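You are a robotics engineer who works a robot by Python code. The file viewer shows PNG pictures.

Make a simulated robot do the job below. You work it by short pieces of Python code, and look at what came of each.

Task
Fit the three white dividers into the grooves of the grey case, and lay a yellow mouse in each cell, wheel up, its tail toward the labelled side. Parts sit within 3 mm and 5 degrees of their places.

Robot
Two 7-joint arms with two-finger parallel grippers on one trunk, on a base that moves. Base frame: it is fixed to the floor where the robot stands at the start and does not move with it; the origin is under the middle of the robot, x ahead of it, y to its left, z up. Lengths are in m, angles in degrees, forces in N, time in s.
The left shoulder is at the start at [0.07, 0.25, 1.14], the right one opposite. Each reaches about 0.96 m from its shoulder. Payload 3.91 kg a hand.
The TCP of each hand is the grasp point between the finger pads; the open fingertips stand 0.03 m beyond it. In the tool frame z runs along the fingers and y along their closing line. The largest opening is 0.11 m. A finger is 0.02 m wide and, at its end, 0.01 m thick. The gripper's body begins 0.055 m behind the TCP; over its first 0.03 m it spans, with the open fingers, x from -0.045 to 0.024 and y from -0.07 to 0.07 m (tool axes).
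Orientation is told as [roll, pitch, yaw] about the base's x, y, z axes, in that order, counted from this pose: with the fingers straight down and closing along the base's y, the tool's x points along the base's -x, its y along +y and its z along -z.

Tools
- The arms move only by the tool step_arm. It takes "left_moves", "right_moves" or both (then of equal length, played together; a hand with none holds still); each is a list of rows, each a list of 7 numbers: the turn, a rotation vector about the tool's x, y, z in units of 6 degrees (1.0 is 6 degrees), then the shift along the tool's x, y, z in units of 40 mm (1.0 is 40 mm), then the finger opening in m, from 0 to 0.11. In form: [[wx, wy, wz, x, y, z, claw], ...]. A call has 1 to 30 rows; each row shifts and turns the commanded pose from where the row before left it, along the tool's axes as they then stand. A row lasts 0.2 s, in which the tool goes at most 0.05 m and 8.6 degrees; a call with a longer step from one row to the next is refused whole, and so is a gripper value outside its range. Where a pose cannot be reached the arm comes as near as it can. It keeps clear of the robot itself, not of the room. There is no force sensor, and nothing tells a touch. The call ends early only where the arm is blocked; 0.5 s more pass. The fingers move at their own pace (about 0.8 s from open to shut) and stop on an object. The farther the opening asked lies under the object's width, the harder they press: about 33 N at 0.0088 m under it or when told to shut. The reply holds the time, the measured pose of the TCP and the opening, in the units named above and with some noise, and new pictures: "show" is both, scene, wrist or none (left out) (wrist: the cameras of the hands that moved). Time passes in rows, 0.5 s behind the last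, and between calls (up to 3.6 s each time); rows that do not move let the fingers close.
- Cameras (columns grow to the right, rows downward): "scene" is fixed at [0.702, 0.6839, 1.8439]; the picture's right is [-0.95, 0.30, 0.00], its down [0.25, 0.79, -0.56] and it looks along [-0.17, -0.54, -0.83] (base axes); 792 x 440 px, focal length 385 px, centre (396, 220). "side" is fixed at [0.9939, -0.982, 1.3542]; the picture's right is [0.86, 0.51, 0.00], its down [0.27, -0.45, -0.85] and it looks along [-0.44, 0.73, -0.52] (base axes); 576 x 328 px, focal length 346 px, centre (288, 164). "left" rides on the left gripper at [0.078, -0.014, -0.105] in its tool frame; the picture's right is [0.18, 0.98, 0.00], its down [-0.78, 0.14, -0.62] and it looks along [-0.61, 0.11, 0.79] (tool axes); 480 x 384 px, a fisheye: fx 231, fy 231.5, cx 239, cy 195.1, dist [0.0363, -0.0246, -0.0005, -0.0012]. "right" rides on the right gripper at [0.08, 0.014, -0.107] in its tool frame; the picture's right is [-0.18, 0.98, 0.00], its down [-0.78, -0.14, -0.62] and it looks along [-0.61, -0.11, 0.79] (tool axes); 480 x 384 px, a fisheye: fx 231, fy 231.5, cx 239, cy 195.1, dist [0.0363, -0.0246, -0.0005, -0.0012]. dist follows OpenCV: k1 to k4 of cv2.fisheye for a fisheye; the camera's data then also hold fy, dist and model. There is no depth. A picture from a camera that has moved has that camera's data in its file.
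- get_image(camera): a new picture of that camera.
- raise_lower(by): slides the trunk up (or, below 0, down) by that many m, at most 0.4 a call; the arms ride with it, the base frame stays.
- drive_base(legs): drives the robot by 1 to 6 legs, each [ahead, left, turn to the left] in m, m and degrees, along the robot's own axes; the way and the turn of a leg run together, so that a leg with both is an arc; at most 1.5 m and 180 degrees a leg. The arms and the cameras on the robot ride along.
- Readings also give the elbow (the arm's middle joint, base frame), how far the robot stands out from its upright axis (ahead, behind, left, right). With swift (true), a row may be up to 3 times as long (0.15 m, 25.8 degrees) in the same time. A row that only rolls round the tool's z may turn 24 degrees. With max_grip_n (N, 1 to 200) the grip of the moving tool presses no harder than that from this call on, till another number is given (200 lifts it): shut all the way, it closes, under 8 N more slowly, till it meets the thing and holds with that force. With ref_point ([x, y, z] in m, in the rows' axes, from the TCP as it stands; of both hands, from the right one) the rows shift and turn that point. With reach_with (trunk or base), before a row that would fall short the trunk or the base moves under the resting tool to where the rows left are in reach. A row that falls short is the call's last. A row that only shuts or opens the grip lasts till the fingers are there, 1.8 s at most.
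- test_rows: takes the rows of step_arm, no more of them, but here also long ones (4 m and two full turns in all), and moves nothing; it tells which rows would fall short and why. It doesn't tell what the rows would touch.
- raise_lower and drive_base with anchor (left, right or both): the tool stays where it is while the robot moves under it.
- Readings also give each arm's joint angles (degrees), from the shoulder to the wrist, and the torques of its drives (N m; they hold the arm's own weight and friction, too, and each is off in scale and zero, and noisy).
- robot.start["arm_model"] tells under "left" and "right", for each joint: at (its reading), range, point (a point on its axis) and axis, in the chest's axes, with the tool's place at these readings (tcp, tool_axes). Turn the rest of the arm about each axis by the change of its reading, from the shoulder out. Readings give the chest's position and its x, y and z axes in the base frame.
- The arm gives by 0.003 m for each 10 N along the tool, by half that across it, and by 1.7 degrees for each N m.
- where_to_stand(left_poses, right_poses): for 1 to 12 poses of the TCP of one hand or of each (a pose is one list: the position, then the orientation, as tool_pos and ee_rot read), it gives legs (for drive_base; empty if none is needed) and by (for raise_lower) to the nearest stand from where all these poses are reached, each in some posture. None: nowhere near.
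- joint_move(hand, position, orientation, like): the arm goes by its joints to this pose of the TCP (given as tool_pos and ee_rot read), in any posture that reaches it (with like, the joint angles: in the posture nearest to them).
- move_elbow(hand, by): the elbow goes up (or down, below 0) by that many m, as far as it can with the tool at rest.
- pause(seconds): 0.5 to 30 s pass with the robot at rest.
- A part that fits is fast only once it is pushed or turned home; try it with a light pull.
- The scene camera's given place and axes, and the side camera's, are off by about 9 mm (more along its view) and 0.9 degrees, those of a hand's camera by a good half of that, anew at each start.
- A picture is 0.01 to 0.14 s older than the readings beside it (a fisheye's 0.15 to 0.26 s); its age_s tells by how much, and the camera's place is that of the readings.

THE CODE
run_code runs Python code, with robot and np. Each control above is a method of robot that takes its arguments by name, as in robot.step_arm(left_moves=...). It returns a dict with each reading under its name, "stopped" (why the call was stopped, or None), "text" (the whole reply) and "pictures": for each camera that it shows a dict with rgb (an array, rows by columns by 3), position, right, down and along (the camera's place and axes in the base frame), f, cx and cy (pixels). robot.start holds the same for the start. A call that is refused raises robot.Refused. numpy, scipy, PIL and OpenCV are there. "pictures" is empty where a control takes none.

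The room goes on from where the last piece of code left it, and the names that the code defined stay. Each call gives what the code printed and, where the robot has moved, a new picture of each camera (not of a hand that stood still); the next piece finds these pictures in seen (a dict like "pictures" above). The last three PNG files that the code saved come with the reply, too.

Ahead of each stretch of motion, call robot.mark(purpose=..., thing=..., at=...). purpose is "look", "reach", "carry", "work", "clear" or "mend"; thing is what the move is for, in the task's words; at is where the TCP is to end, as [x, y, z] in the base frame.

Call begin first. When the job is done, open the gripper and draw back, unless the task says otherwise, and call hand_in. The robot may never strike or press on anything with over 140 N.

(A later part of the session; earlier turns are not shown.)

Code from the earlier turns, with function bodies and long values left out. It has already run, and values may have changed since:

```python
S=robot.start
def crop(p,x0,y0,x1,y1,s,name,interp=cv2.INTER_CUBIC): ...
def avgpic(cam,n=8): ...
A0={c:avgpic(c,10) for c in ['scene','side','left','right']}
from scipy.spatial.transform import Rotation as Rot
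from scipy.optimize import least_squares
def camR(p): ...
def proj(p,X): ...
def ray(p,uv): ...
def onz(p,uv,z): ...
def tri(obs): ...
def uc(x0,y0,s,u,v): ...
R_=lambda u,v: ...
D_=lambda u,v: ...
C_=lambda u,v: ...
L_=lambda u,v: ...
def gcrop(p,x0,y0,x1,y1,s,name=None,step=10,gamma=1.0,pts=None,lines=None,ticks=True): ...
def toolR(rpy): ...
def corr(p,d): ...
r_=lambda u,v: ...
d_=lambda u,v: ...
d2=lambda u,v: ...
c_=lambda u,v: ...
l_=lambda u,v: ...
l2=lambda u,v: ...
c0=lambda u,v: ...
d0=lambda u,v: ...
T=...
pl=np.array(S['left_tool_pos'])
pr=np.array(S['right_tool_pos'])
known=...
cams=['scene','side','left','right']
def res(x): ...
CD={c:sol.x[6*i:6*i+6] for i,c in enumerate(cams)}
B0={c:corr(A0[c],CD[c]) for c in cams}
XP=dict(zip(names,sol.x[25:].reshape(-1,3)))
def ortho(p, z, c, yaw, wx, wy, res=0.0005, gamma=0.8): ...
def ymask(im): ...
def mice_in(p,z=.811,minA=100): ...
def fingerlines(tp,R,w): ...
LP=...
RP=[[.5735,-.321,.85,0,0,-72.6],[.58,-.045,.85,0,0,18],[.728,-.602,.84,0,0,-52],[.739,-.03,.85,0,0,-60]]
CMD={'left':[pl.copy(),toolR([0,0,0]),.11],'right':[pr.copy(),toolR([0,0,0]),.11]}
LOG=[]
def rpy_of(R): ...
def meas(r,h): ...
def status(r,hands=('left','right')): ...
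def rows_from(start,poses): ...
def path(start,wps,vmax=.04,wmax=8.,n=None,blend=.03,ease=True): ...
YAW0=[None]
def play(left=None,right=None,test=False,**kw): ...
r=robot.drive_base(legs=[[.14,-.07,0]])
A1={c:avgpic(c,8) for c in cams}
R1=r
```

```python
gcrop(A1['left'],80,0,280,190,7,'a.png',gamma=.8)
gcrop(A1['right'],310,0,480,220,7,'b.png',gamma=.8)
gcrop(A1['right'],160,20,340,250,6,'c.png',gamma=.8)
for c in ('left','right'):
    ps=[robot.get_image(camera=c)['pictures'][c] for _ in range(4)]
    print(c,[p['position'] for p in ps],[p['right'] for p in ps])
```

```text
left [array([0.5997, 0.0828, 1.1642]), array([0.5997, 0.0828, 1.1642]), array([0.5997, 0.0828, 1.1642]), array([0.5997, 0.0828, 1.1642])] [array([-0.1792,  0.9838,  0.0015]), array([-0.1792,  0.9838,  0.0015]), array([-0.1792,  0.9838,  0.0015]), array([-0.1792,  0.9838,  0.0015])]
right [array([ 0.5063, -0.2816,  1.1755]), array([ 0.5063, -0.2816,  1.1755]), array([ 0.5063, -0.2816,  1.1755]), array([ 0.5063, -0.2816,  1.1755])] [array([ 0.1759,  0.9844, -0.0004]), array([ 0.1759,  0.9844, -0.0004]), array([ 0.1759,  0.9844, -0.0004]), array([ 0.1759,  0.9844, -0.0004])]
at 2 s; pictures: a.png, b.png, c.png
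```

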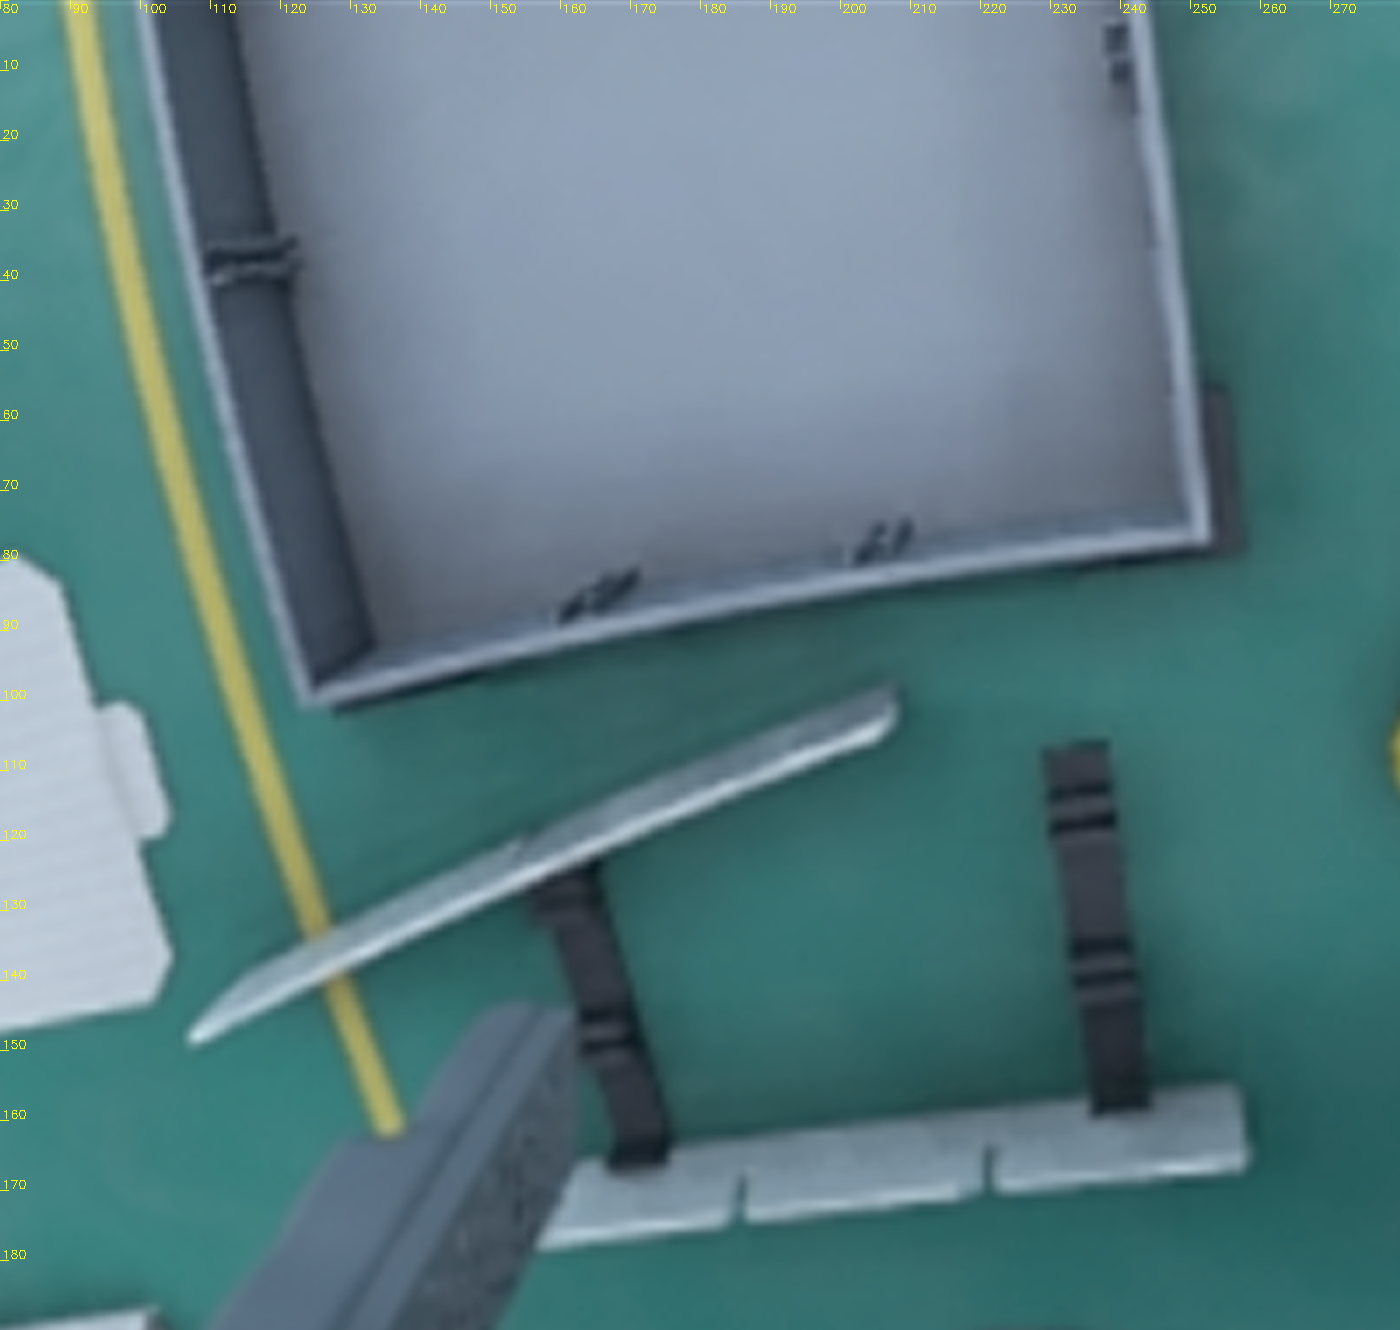

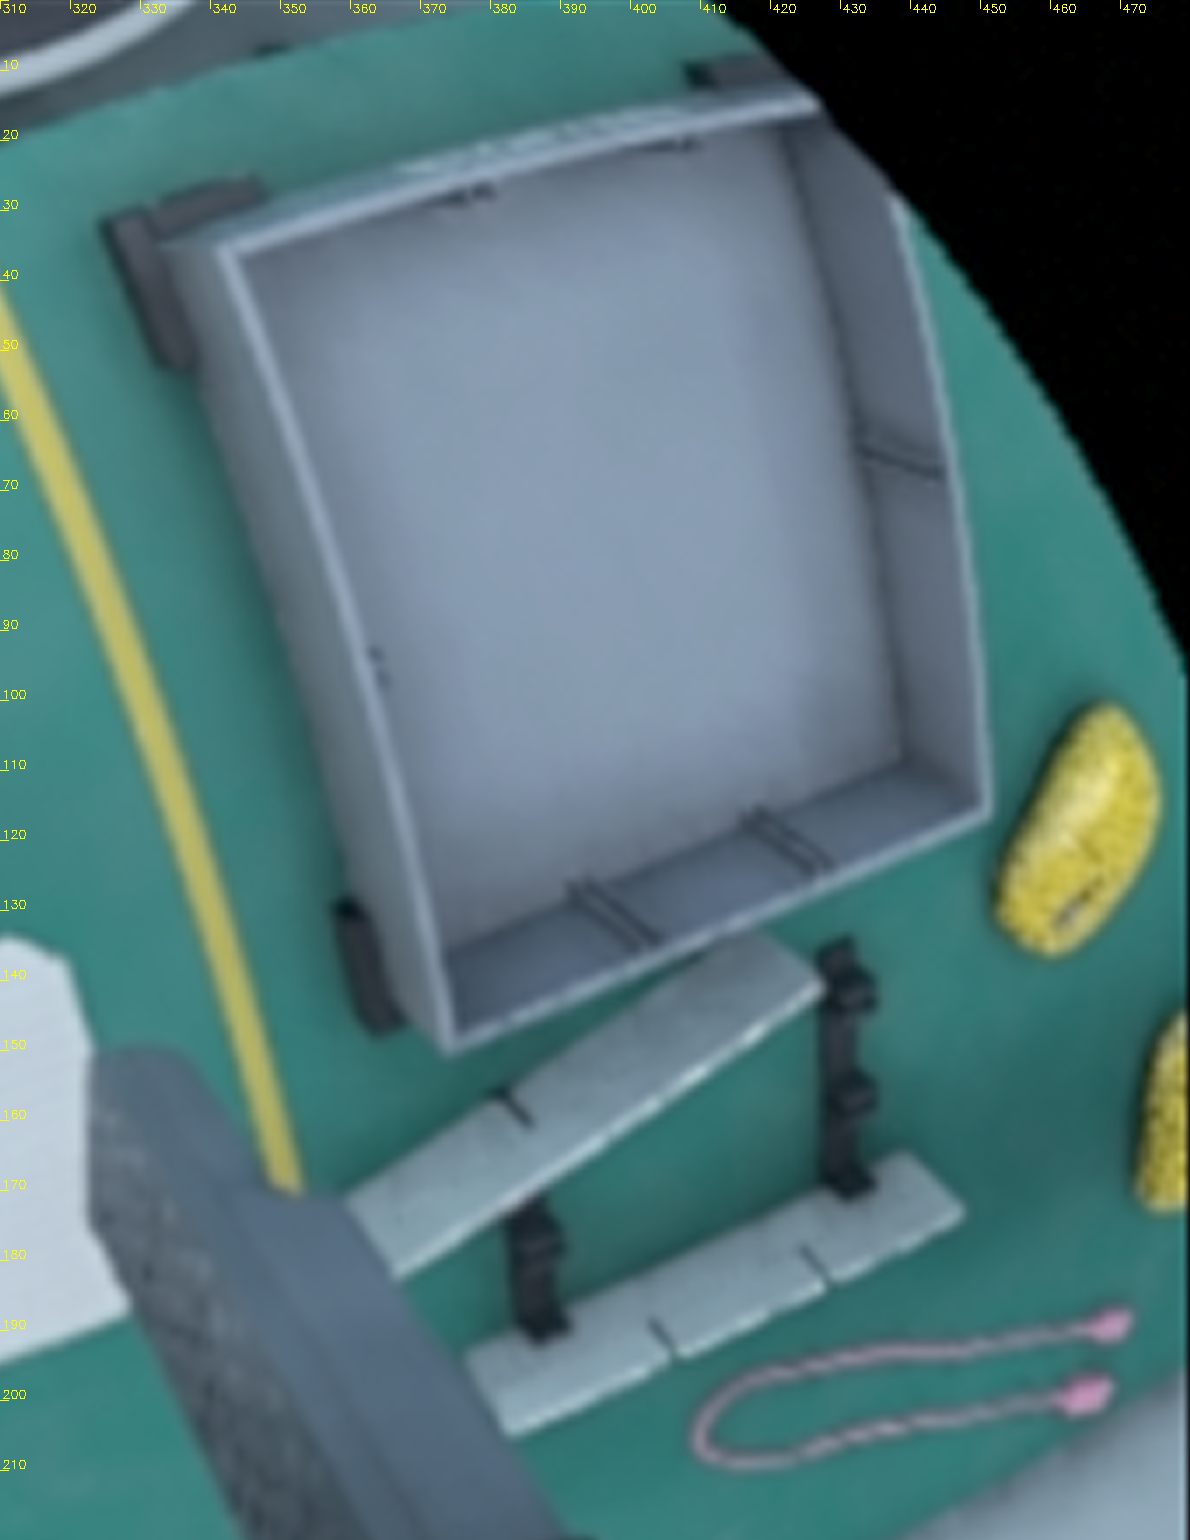

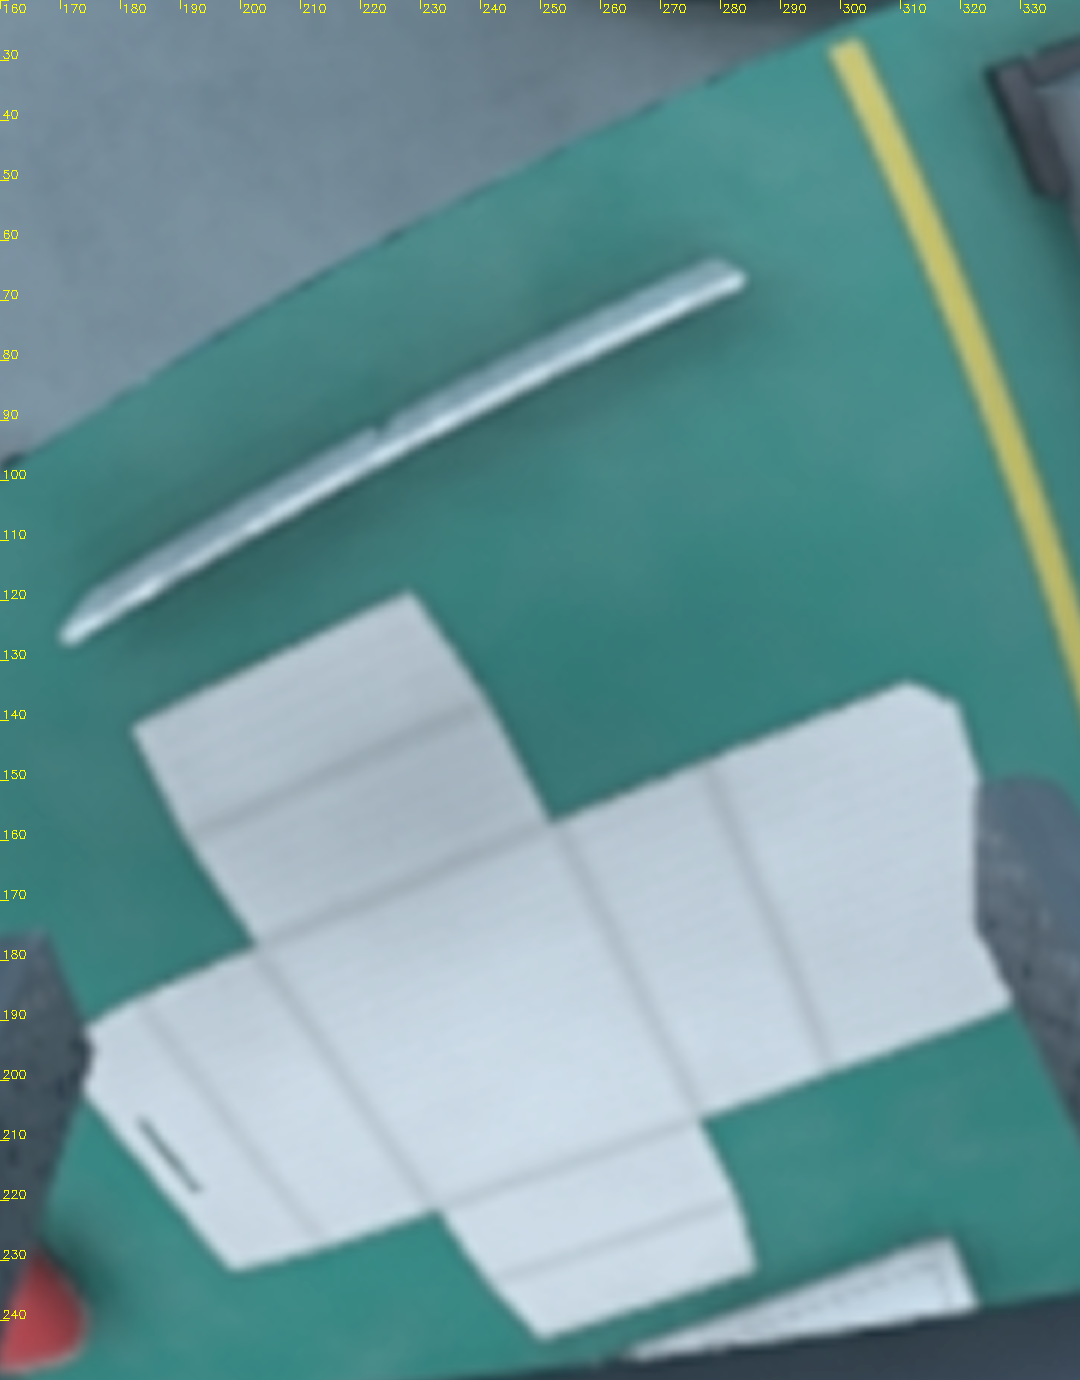

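```python
for h in('left','right'):
    p_,R__=meas(R1,h);CMD[h]=[p_,R__,.11]
CMD['left'][1]=toolR([0.05,.15,-.05]);CMD['right'][1]=toolR([.05,.15,.05])
pp=path(CMD['left'],[([.8077,.062,.97],[0,0,-66],.05),([.8077,.062,.905],[0,0,-72.3],.04)])
print(len(pp))
t=play(left=pp,test=True)
```

```text
12
every row is in reach
at 2 s; pictures: scene, side
```

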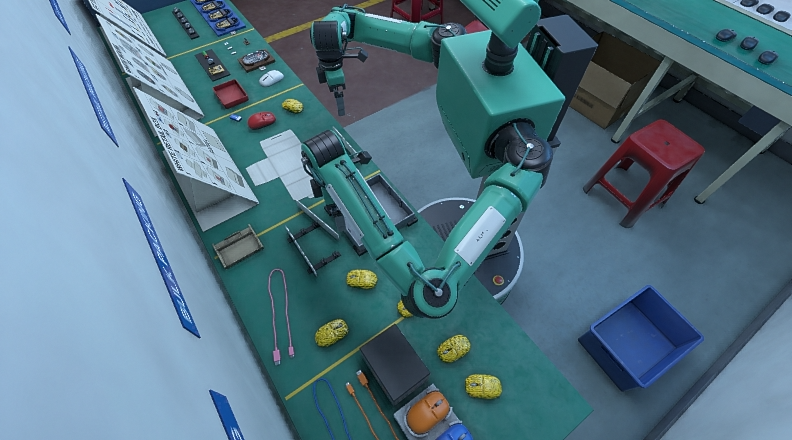

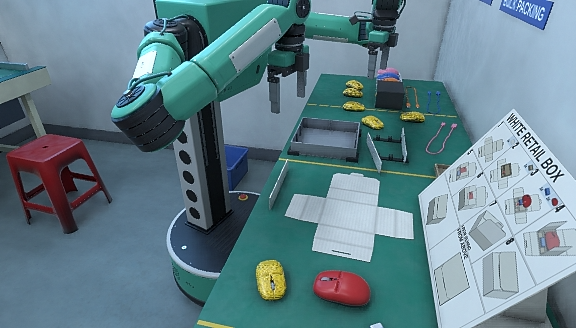

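```python
robot.mark(purpose='reach',thing='white divider in the rack',at=[.808,.062,.85])
r=play(left=pp);status(r)
R2=r;A2={c:avgpic(c,8) for c in cams}
gcrop(A2['left'],0,0,480,280,3,'a.png',gamma=.8,step=20)
```

```text
t 5.5 stopped None
left [0.8054, 0.0618, 0.9058] [0.0, 0.0, -72.1] w 0.0397 | cmd [0.8077 0.062  0.905 ] [  0.    0.  -72.3]
   q [81.0, 27.7, -81.9, 82.5, 81.4, -92.7, -18.1] tq [26.35, 1.07, 8.91, 3.62, -0.07, -0.1, 0.36] el [0.5658, 0.3524, 1.0836]
right [0.5865, -0.2967, 1.0696] [0.0, 0.1, 0.1] w 0.1097 | cmd [ 0.5866 -0.2963  1.0696] [0.05 0.15 0.05]
   q [79.4, 49.6, -55.6, 124.9, -80.3, 115.4, -104.7] tq [15.3, 1.18, 8.86, -0.45, 0.02, -0.13, -0.02] el [0.4807, -0.6164, 1.0995]
at 6 s; pictures: scene, left, side, a.png
```

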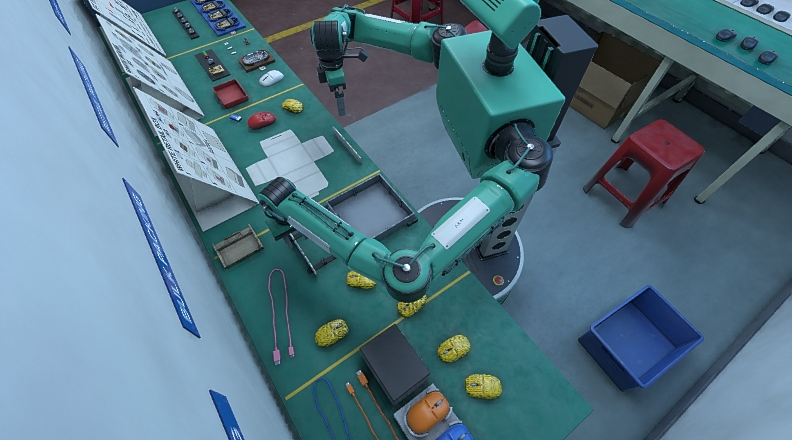

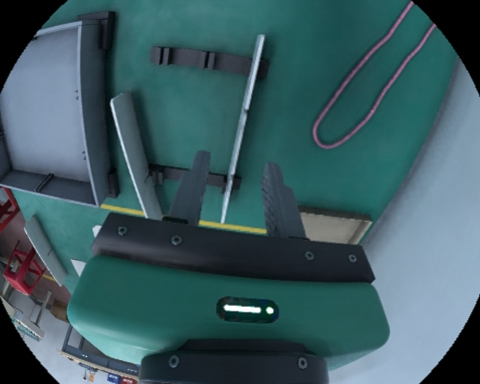

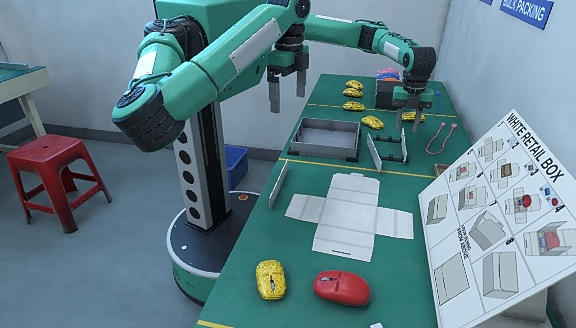

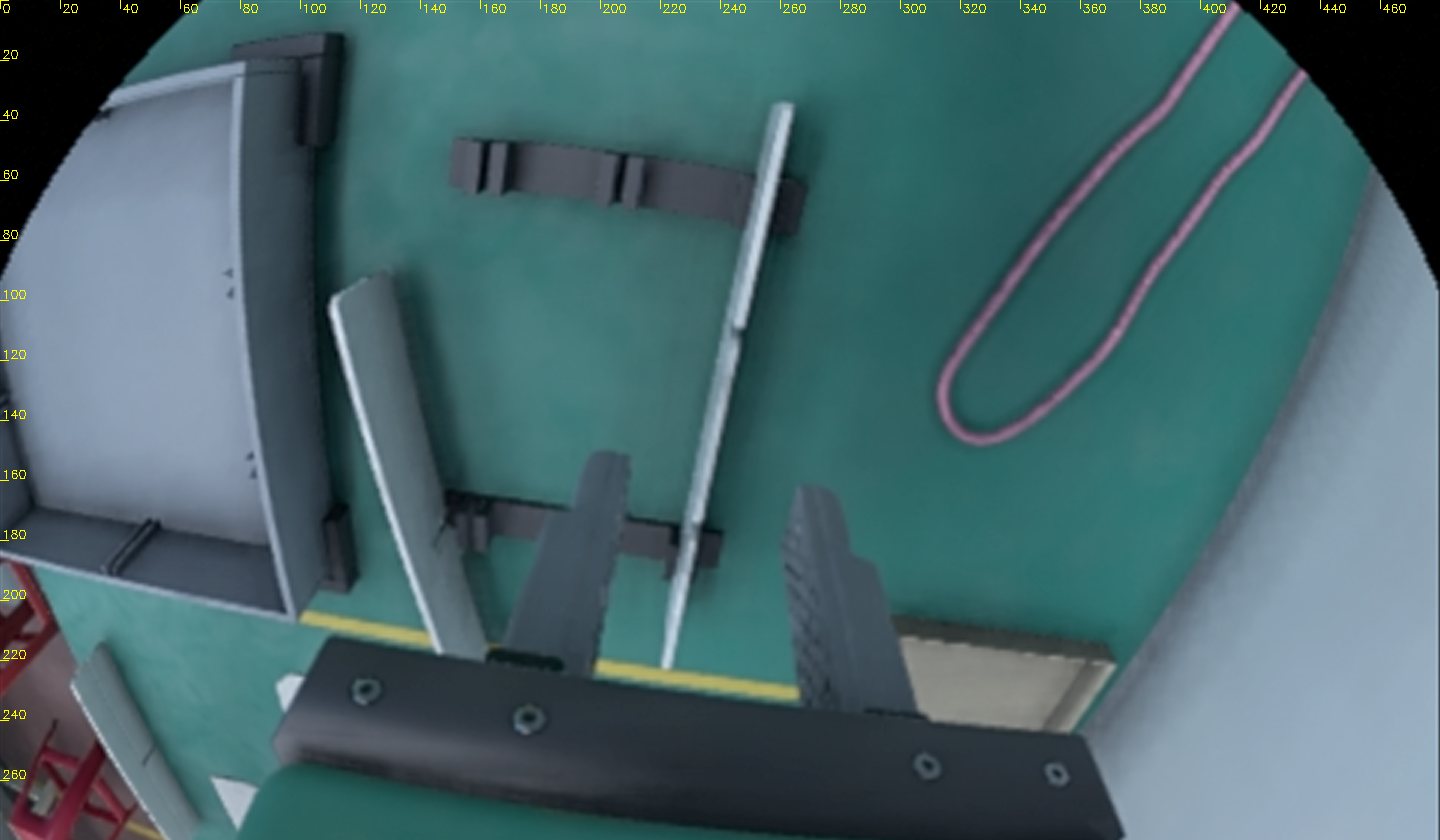

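```python
gcrop(A2['left'],0,0,170,230,7,'a.png',gamma=.8)
gcrop(A2['left'],170,20,310,240,7,'b.png',gamma=.8)
gcrop(A2['scene'],310,160,430,265,11,'c.png',gamma=.8)
```

```text
at 6 s; pictures: a.png, b.png, c.png
```

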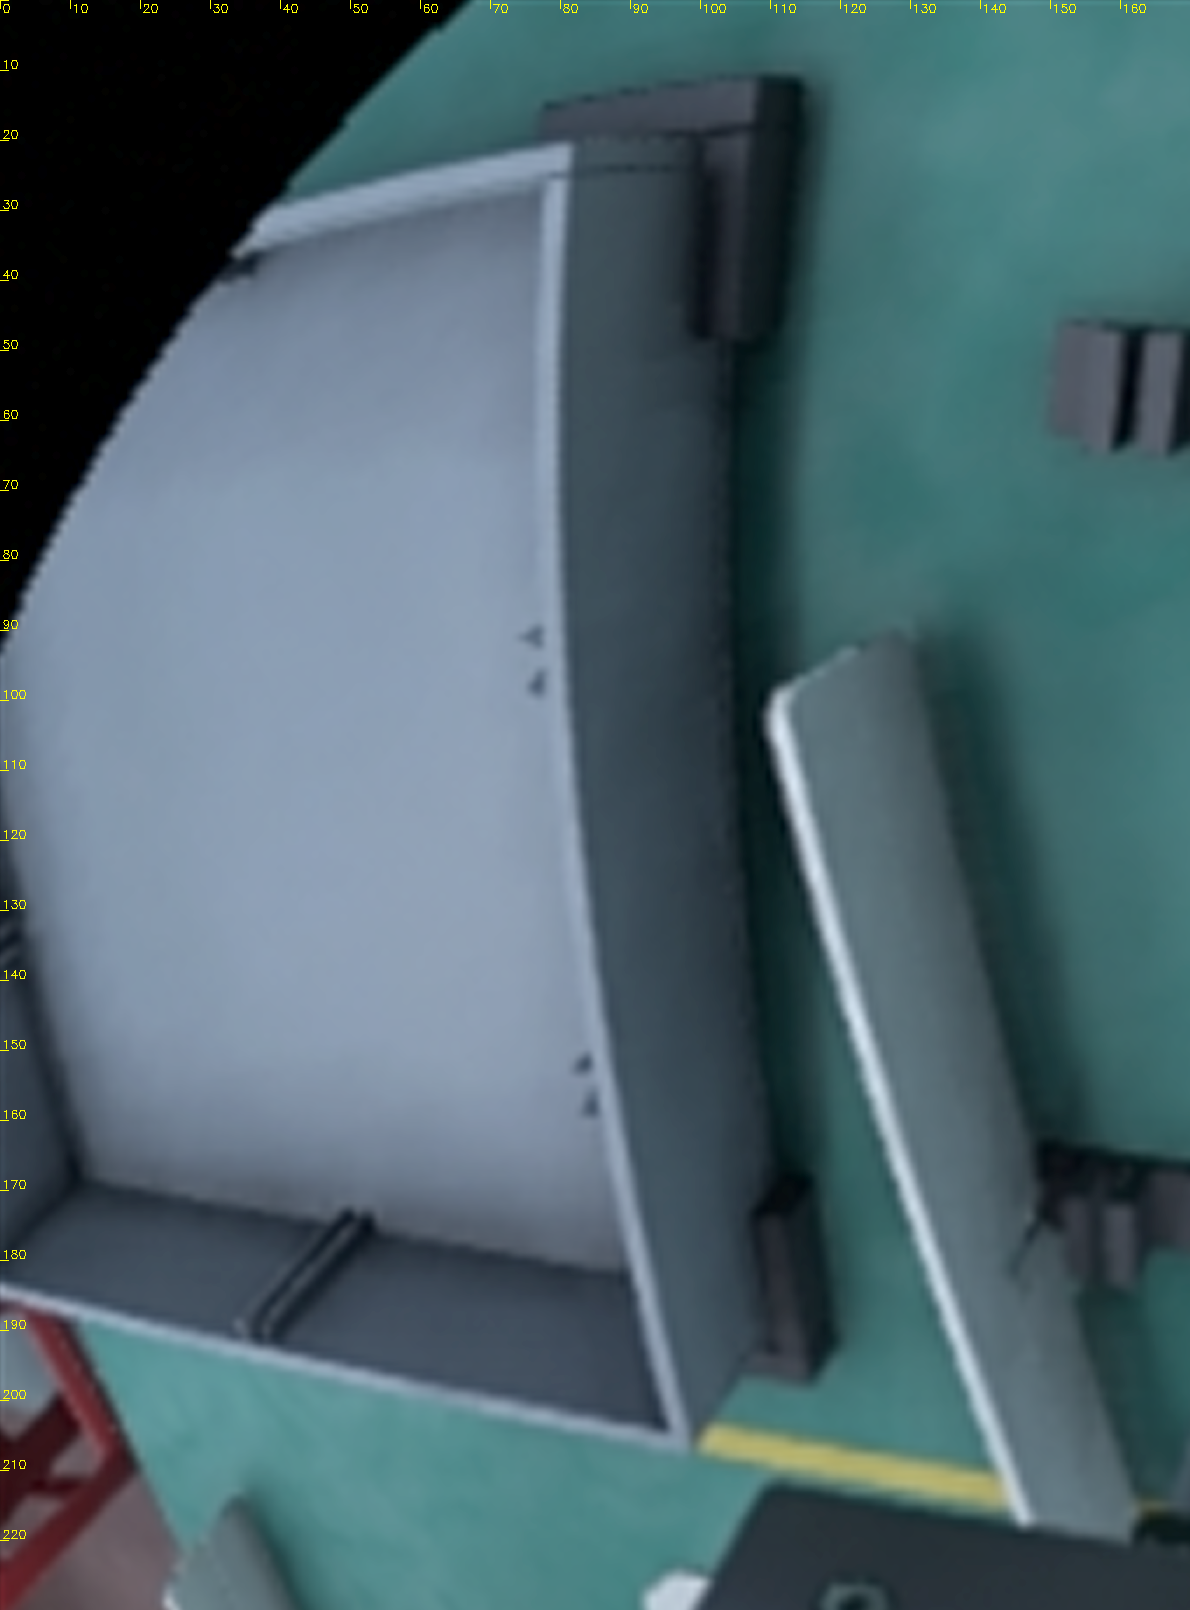

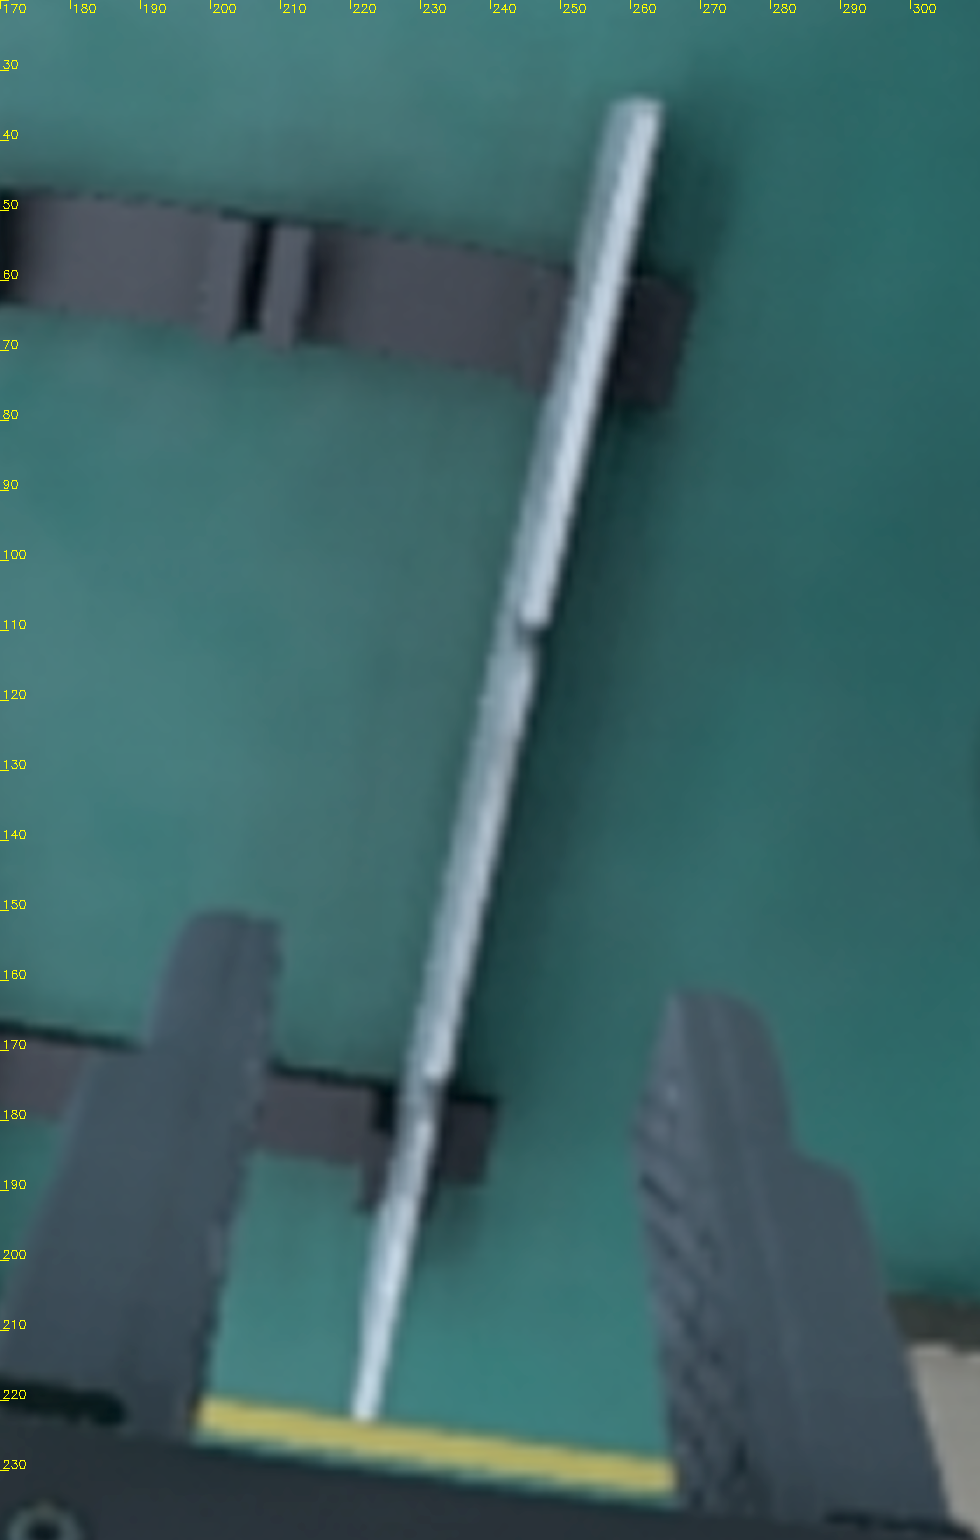

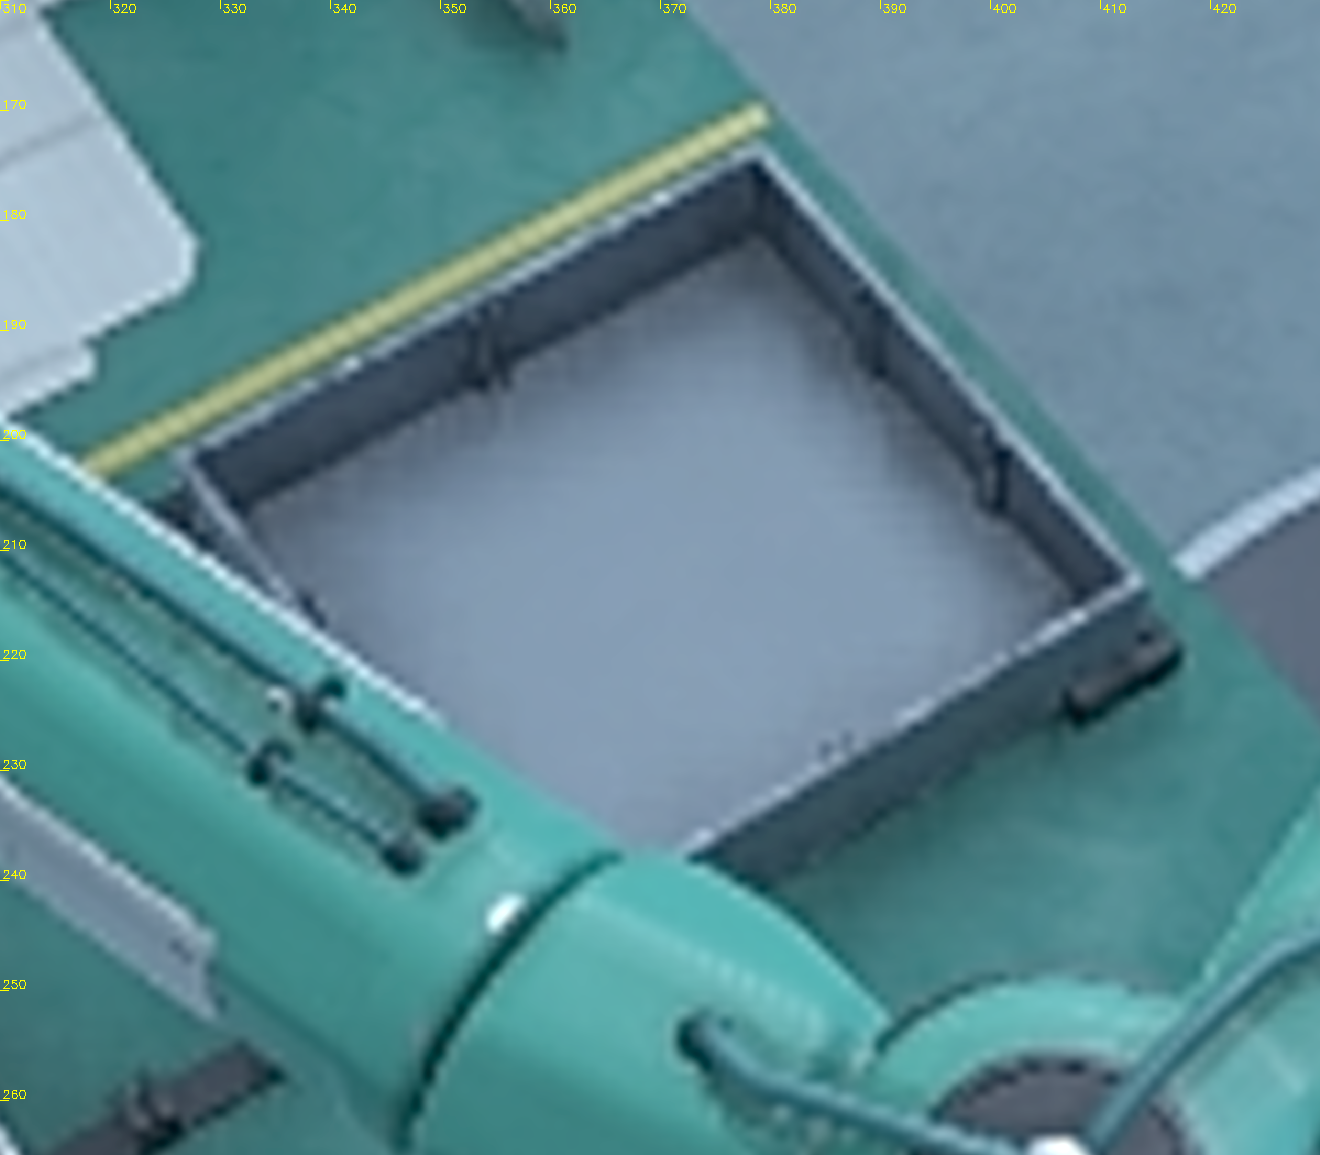

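```python
from scipy.ndimage import map_coordinates, gaussian_filter1d
PAR={};PRI={}
def par(n,v,s=None,m=None):
    PAR[n]=np.atleast_1d(np.array(v,float)).copy()
    PRI[n]=None if s is None else (np.atleast_1d(np.array(v if m is None else m,float)).copy(),np.atleast_1d(np.array(s,float)))
PICS={}
def addpic(n,cam,p,r=None):
    PICS[n]=dict(cam=cam,p=p,r=r)
    if cam in('left','right'): par('n_'+n,np.zeros(6),[.0005]*3+[.0015]*3)
for c in cams: par('cam_'+c,CD[c],[.007,.007,.015]+[.015]*3 if c in('scene','side') else [.005,.005,.012]+[.009]*3,np.zeros(6))
for i,(A,r) in enumerate([(A0,S),(A1,R1),(A2,R2)]):
    for c in cams: addpic(c+str(i),c,A[c],r)
def cam(n,P=None):
    P=PAR if P is None else P;e=PICS[n];p=e['p']
    if 'n_'+n in P:
        d=P['n_'+n];Q=Rot.from_rotvec(d[3:]).as_matrix();t=np.array(e['r'][e['cam']+'_tool_pos']);p=dict(p)
        p['position']=t+d[:3]+Q@(p['position']-t)
        for k in('right','down','along'):p[k]=Q@p[k]
    return corr(p,P['cam_'+e['cam']])
def toolpose(n,P=None):
    P=PAR if P is None else P;e=PICS[n];d=P['n_'+n];t,R=meas(e['r'],e['cam'])
    return t+d[:3],Rot.from_rotvec(d[3:]).as_matrix()@R
par('case',[.5695,-.013,np.radians(18.1),.841]);par('cdim',[.1013,.0983]);par('tw',.0035,.001);par('g',.0327,.002);par('zt',.7995)
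par('LA',.197,.004);par('LC',.191,.004);par('H',.035,.003);par('th',.003,.0005)
par('dA',[.5735,-.321,np.radians(107.4),.836,0,0],[1,1,1,1,.003,.003])
par('dB',[.7387,-.0305,np.radians(120),.84,0,0],[1,1,1,1,.03,.03])
par('dC',[.8077,.062,np.radians(107.5),.84,0,0],[1,1,1,1,.003,.05])
def Rz(a): c,s=np.cos(a),np.sin(a);return np.array([[c,-s,0],[s,c,0],[0,0,1]])
def caseX(P,v,u,z=0): c=P['case'];return np.array([c[0],c[1],c[3]])+Rz(c[2])@[v,u,z]
def divX(P,n,l,t=0,z=0):
    d=P[n];cp,sp,cr,sr=np.cos(d[4]),np.sin(d[4]),np.cos(d[5]),np.sin(d[5])
    return np.array([d[0],d[1],d[3]])+Rz(d[2])@np.array([[cp,0,sp],[0,1,0],[-sp,0,cp]])@np.array([[1,0,0],[0,cr,-sr],[0,sr,cr]])@[l,t,z]
def Lof(P,n): return (P['LC'] if 'C' in n else P['LA'])[0]
OBS=[];EOBS={}
def ob(pic,f,uv,s=.4,tag=''): OBS.append((pic,f,np.array(uv,float),s,tag))
fcorner=lambda sv,su:(lambda P:caseX(P,sv*P['cdim'][0],su*P['cdim'][1]))
fend=lambda n,s,zb=0:(lambda P:divX(P,n,s*Lof(P,n)/2,0,-zb*P['H'][0]))
fslot=lambda n,s,zb=0:(lambda P:divX(P,n,s*P['g'][0],0,-zb*P['H'][0]))
F={'c_nr':fcorner(-1,-1),'c_nl':fcorner(-1,1),'c_fl':fcorner(1,1),'c_fr':fcorner(1,-1)}
for n in'ABC':
    F[f'd{n}_l']=fend('d'+n,1);F[f'd{n}_r']=fend('d'+n,-1);F[f'd{n}_lb']=fend('d'+n,1,1);F[f'd{n}_rb']=fend('d'+n,-1,1)
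for n in T:
    if n not in F:
        if n[0] in'kt': par('p_'+n,XP[n][:2]);F[n]=(lambda n:lambda P:np.r_[P['p_'+n],P['zt'][0]+(.0005 if n[1].isdigit() else 0)])(n)
        else: par('p_'+n,XP[n]);F[n]=(lambda n:lambda P:P['p_'+n])(n)
    for c,uv in T[n]: ob(c+'0',F[n],uv,.9 if n[0]=='d' else .4,n)
for Xk,(c,uv) in known: ob(c+'0',(lambda X:lambda P:X)(Xk),uv,.6,'tip')
def add(pic,x0,y0,s,d,sg=.4):
    for n,(u,v) in d.items(): ob(pic,F[n],[x0+u/s,y0+v/s],sg,n)
F['sC_l']=fslot('dC',1);F['sC_r']=fslot('dC',-1)
F['sA_b']=lambda P:divX(P,'dA',0,0,-P['H'][0]);F['sB_b']=lambda P:divX(P,'dB',0,0,-P['H'][0])
add('left1',80,0,7,{'c_fr':(312,698),'c_fl':(1201,535)})
add('left1',80,0,7,{'dB_l':(888,727),'dB_r':(190,1041),'dC_l':(1246,1162),'sC_l':(988,1187),'sC_r':(737,1217)},.6)
add('right1',310,0,7,{'c_nr':(226,252),'c_fr':(449,1046),'c_fl':(987,812)})
add('right1',310,0,7,{'dB_l':(822,986),'dC_l':(964,1211),'dC_r':(510,1433),'sC_l':(832,1283),'sC_r':(675,1355),'dC_lb':(909,1152),'dC_rb':(467,1355)},.6)
add('right1',160,20,6,{'k1':(411,592),'k2':(132,727),'k3':(551,822),'k4':(256,945),'k6':(233,1271),'k7':(440,1211),'k8':(700,1119),'k9':(540,1339),'k10':(757,1270),'ktape':(845,42)})
add('right1',160,20,6,{'dA_l':(743,278),'dA_r':(63,640)},.6)
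add('left2',0,0,7,{'c_fl':(560,160),'c_fr':(682,1441)})
add('left2',0,0,7,{'dB_l':(774,706)},.8)
add('left2',170,20,7,{'dC_l':(649,100),'dC_r':(365,1421),'sC_l':(532,637),'sC_r':(431,1098)},.6)
add('scene2',310,160,11,{'c_nr':(757,153),'c_nl':(1137,581),'c_fr':(184,460)})
add('left0',0,10,6,{'dA_lb':(243,458)},.9)
add('right0',140,60,5,{'sA_b':(326,541)},.9)
def residuals(P,verbose=False,pics=None):
    o=[];cc={}
    def gc(n):
        if n not in cc: p=cam(n,P);cc[n]=p
        return cc[n]
    for k,pr_ in PRI.items():
        if pr_ is not None: o.append((P[k]-pr_[0])/pr_[1])
    by={}
    for e in OBS:
        if pics is None or e[0] in pics: by.setdefault(e[0],[]).append(e)
    for pic,es in by.items():
        d=proj(gc(pic),[e[1](P) for e in es])-np.array([e[2] for e in es]);o.append((d/np.array([e[3] for e in es])[:,None]).ravel())
        if verbose: print(pic,{e[4]:tuple(np.round(x,1).tolist()) for e,x in zip(es,d) if np.abs(x).max()>verbose})
    for (pic,tag),(f,dc,s) in EOBS.items():
        if pics is not None and pic not in pics: continue
        p=gc(pic);a,b=f(P);n=np.cross(a-p['position'],b-p['position']);n/=np.linalg.norm(n)
        if '_R' not in p: p['_R']=camR(p)
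        d=(dc@(p['_R'].T@n))*p['f'];o.append(d/s)
        if verbose and np.abs(d).max()>verbose*.6: print(pic,tag,np.round(d,2))
    return np.concatenate(o)
def solve(keys=None,pics=None,cov=False):
    keys=keys or list(PAR);ix=np.cumsum([0]+[len(PAR[k]) for k in keys])
    def un(x):
        P=dict(PAR)
        for k,i,j in zip(keys,ix[:-1],ix[1:]):P[k]=x[i:j]
        return P
    s=least_squares(lambda x:residuals(un(x),pics=pics),np.concatenate([PAR[k] for k in keys]),loss='soft_l1',f_scale=1.5,x_scale=.001,max_nfev=25,diff_step=None)
    PAR.update({k:v.copy() for k,v in un(s.x).items()});print('cost',round(s.cost,1),len(s.fun))
    sd=np.sqrt(np.diag(np.linalg.pinv(s.jac.T@s.jac)));return {k:sd[i:j] for k,i,j in zip(keys,ix[:-1],ix[1:])}
def show(sd,keys):
    for k in keys:
        v=PAR[k].copy();e=sd.get(k,np.zeros_like(v)).copy()
        if k=='case' or k[0]=='d': idx=[2] if k=='case' else [2,4,5];v[idx]=np.degrees(v[idx]);e[idx]=np.degrees(e[idx])
        print(k,v,'+-',e)
import time;t0=time.time();sd=solve();print(time.time()-t0)
MAIN=['cam_'+c for c in cams]+['case','cdim','g','zt','LA','LC','H','th','tw','dA','dB','dC']
show(sd,MAIN+[k for k in PAR if k[:2]=='n_']);_=residuals(PAR,.7)
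```

```text
cost 45.9 360
3.548354387283325
cam_scene [-0.003  -0.0062  0.001  -0.0199  0.003  -0.0031] +- [0.0035 0.004  0.0042 0.0035 0.003  0.0028]
cam_side [ 0.0002  0.0046  0.0039  0.0045  0.0007 -0.001 ] +- [0.003  0.002  0.0034 0.0016 0.0028 0.0023]
cam_left [ 0.0018  0.0011 -0.0155  0.001   0.0049 -0.0091] +- [0.001  0.0013 0.0012 0.0027 0.0027 0.0025]
cam_right [-0.0022 -0.003  -0.0066  0.001  -0.0079  0.0009] +- [0.0015 0.0018 0.0013 0.0031 0.0029 0.0027]
case [ 0.57   -0.0141 17.8792  0.8427] +- [0.0006 0.0007 0.1641 0.0012]
cdim [0.1012 0.0979] +- [0.0003 0.0004]
g [0.0326] +- [0.0004]
zt [0.7999] +- [0.0014]
LA [0.1959] +- [0.0011]
LC [0.191] +- [0.0011]
H [0.035] +- [0.0011]
th [0.003] +- [0.0005]
tw [0.0035] +- [0.001]
dA [  0.5739  -0.322  107.7022   0.8376  -0.0523   0.0155] +- [0.0012 0.0013 0.3479 0.0017 0.1721 0.1718]
dB [  0.7387  -0.0313 120.2691   0.8414  -0.1849   0.7646] +- [0.0009 0.0009 0.3411 0.0015 0.4611 1.5849]
dC [  0.8085   0.0625 107.7365   0.8401  -0.0231   3.2432] +- [0.0009 0.0009 0.2565 0.0014 0.1589 2.3236]
n_left0 [ 0.0002 -0.0002  0.0005 -0.001  -0.0005 -0.0001] +- [0.0004 0.0005 0.0006 0.0016 0.0014 0.0013]
n_right0 [ 0.0001  0.     -0.0004 -0.0003  0.0004  0.0002] +- [0.0005 0.0004 0.0006 0.0013 0.0014 0.0013]
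n_left1 [-0.0002  0.0003  0.0001  0.0004  0.0003  0.0004] +- [0.0005 0.0005 0.0005 0.0014 0.0014 0.0014]
n_right1 [-0.0002 -0.      0.0004  0.0001 -0.0004 -0.0003] +- [0.0005 0.0004 0.0005 0.0013 0.0014 0.0013]
n_left2 [-0.0001 -0.     -0.0008  0.0003 -0.0004 -0.0001] +- [0.0005 0.0005 0.0007 0.0015 0.0015 0.0014]
n_right2 [-0. -0. -0.  0. -0.  0.] +- [0.0005 0.0005 0.0005 0.0015 0.0015 0.0015]
right0 {'dA_l': (-0.8, -0.5), 'dA_lb': (-0.1, 1.1), 'dC_lb': (-1.1, -0.3), 'sA_b': (-0.1, 1.4)}
side0 {'dA_l': (0.4, -0.9)}
left0 {'c_nr': (-1.4, -0.2), 'c_fr': (-0.7, 0.5), 'dA_l': (0.9, -0.8), 'dB_l': (0.3, -0.8), 'dB_rb': (0.8, -0.3)}
scene0 {'dA_lb': (0.2, 1.2), 'dB_l': (-0.6, -1.1), 'dC_l': (-1.2, -1.9)}
left1 {'sC_l': (0.7, 0.2)}
right1 {}
left2 {}
scene2 {}
at 6 s; pictures: none, as the robot has not moved
```

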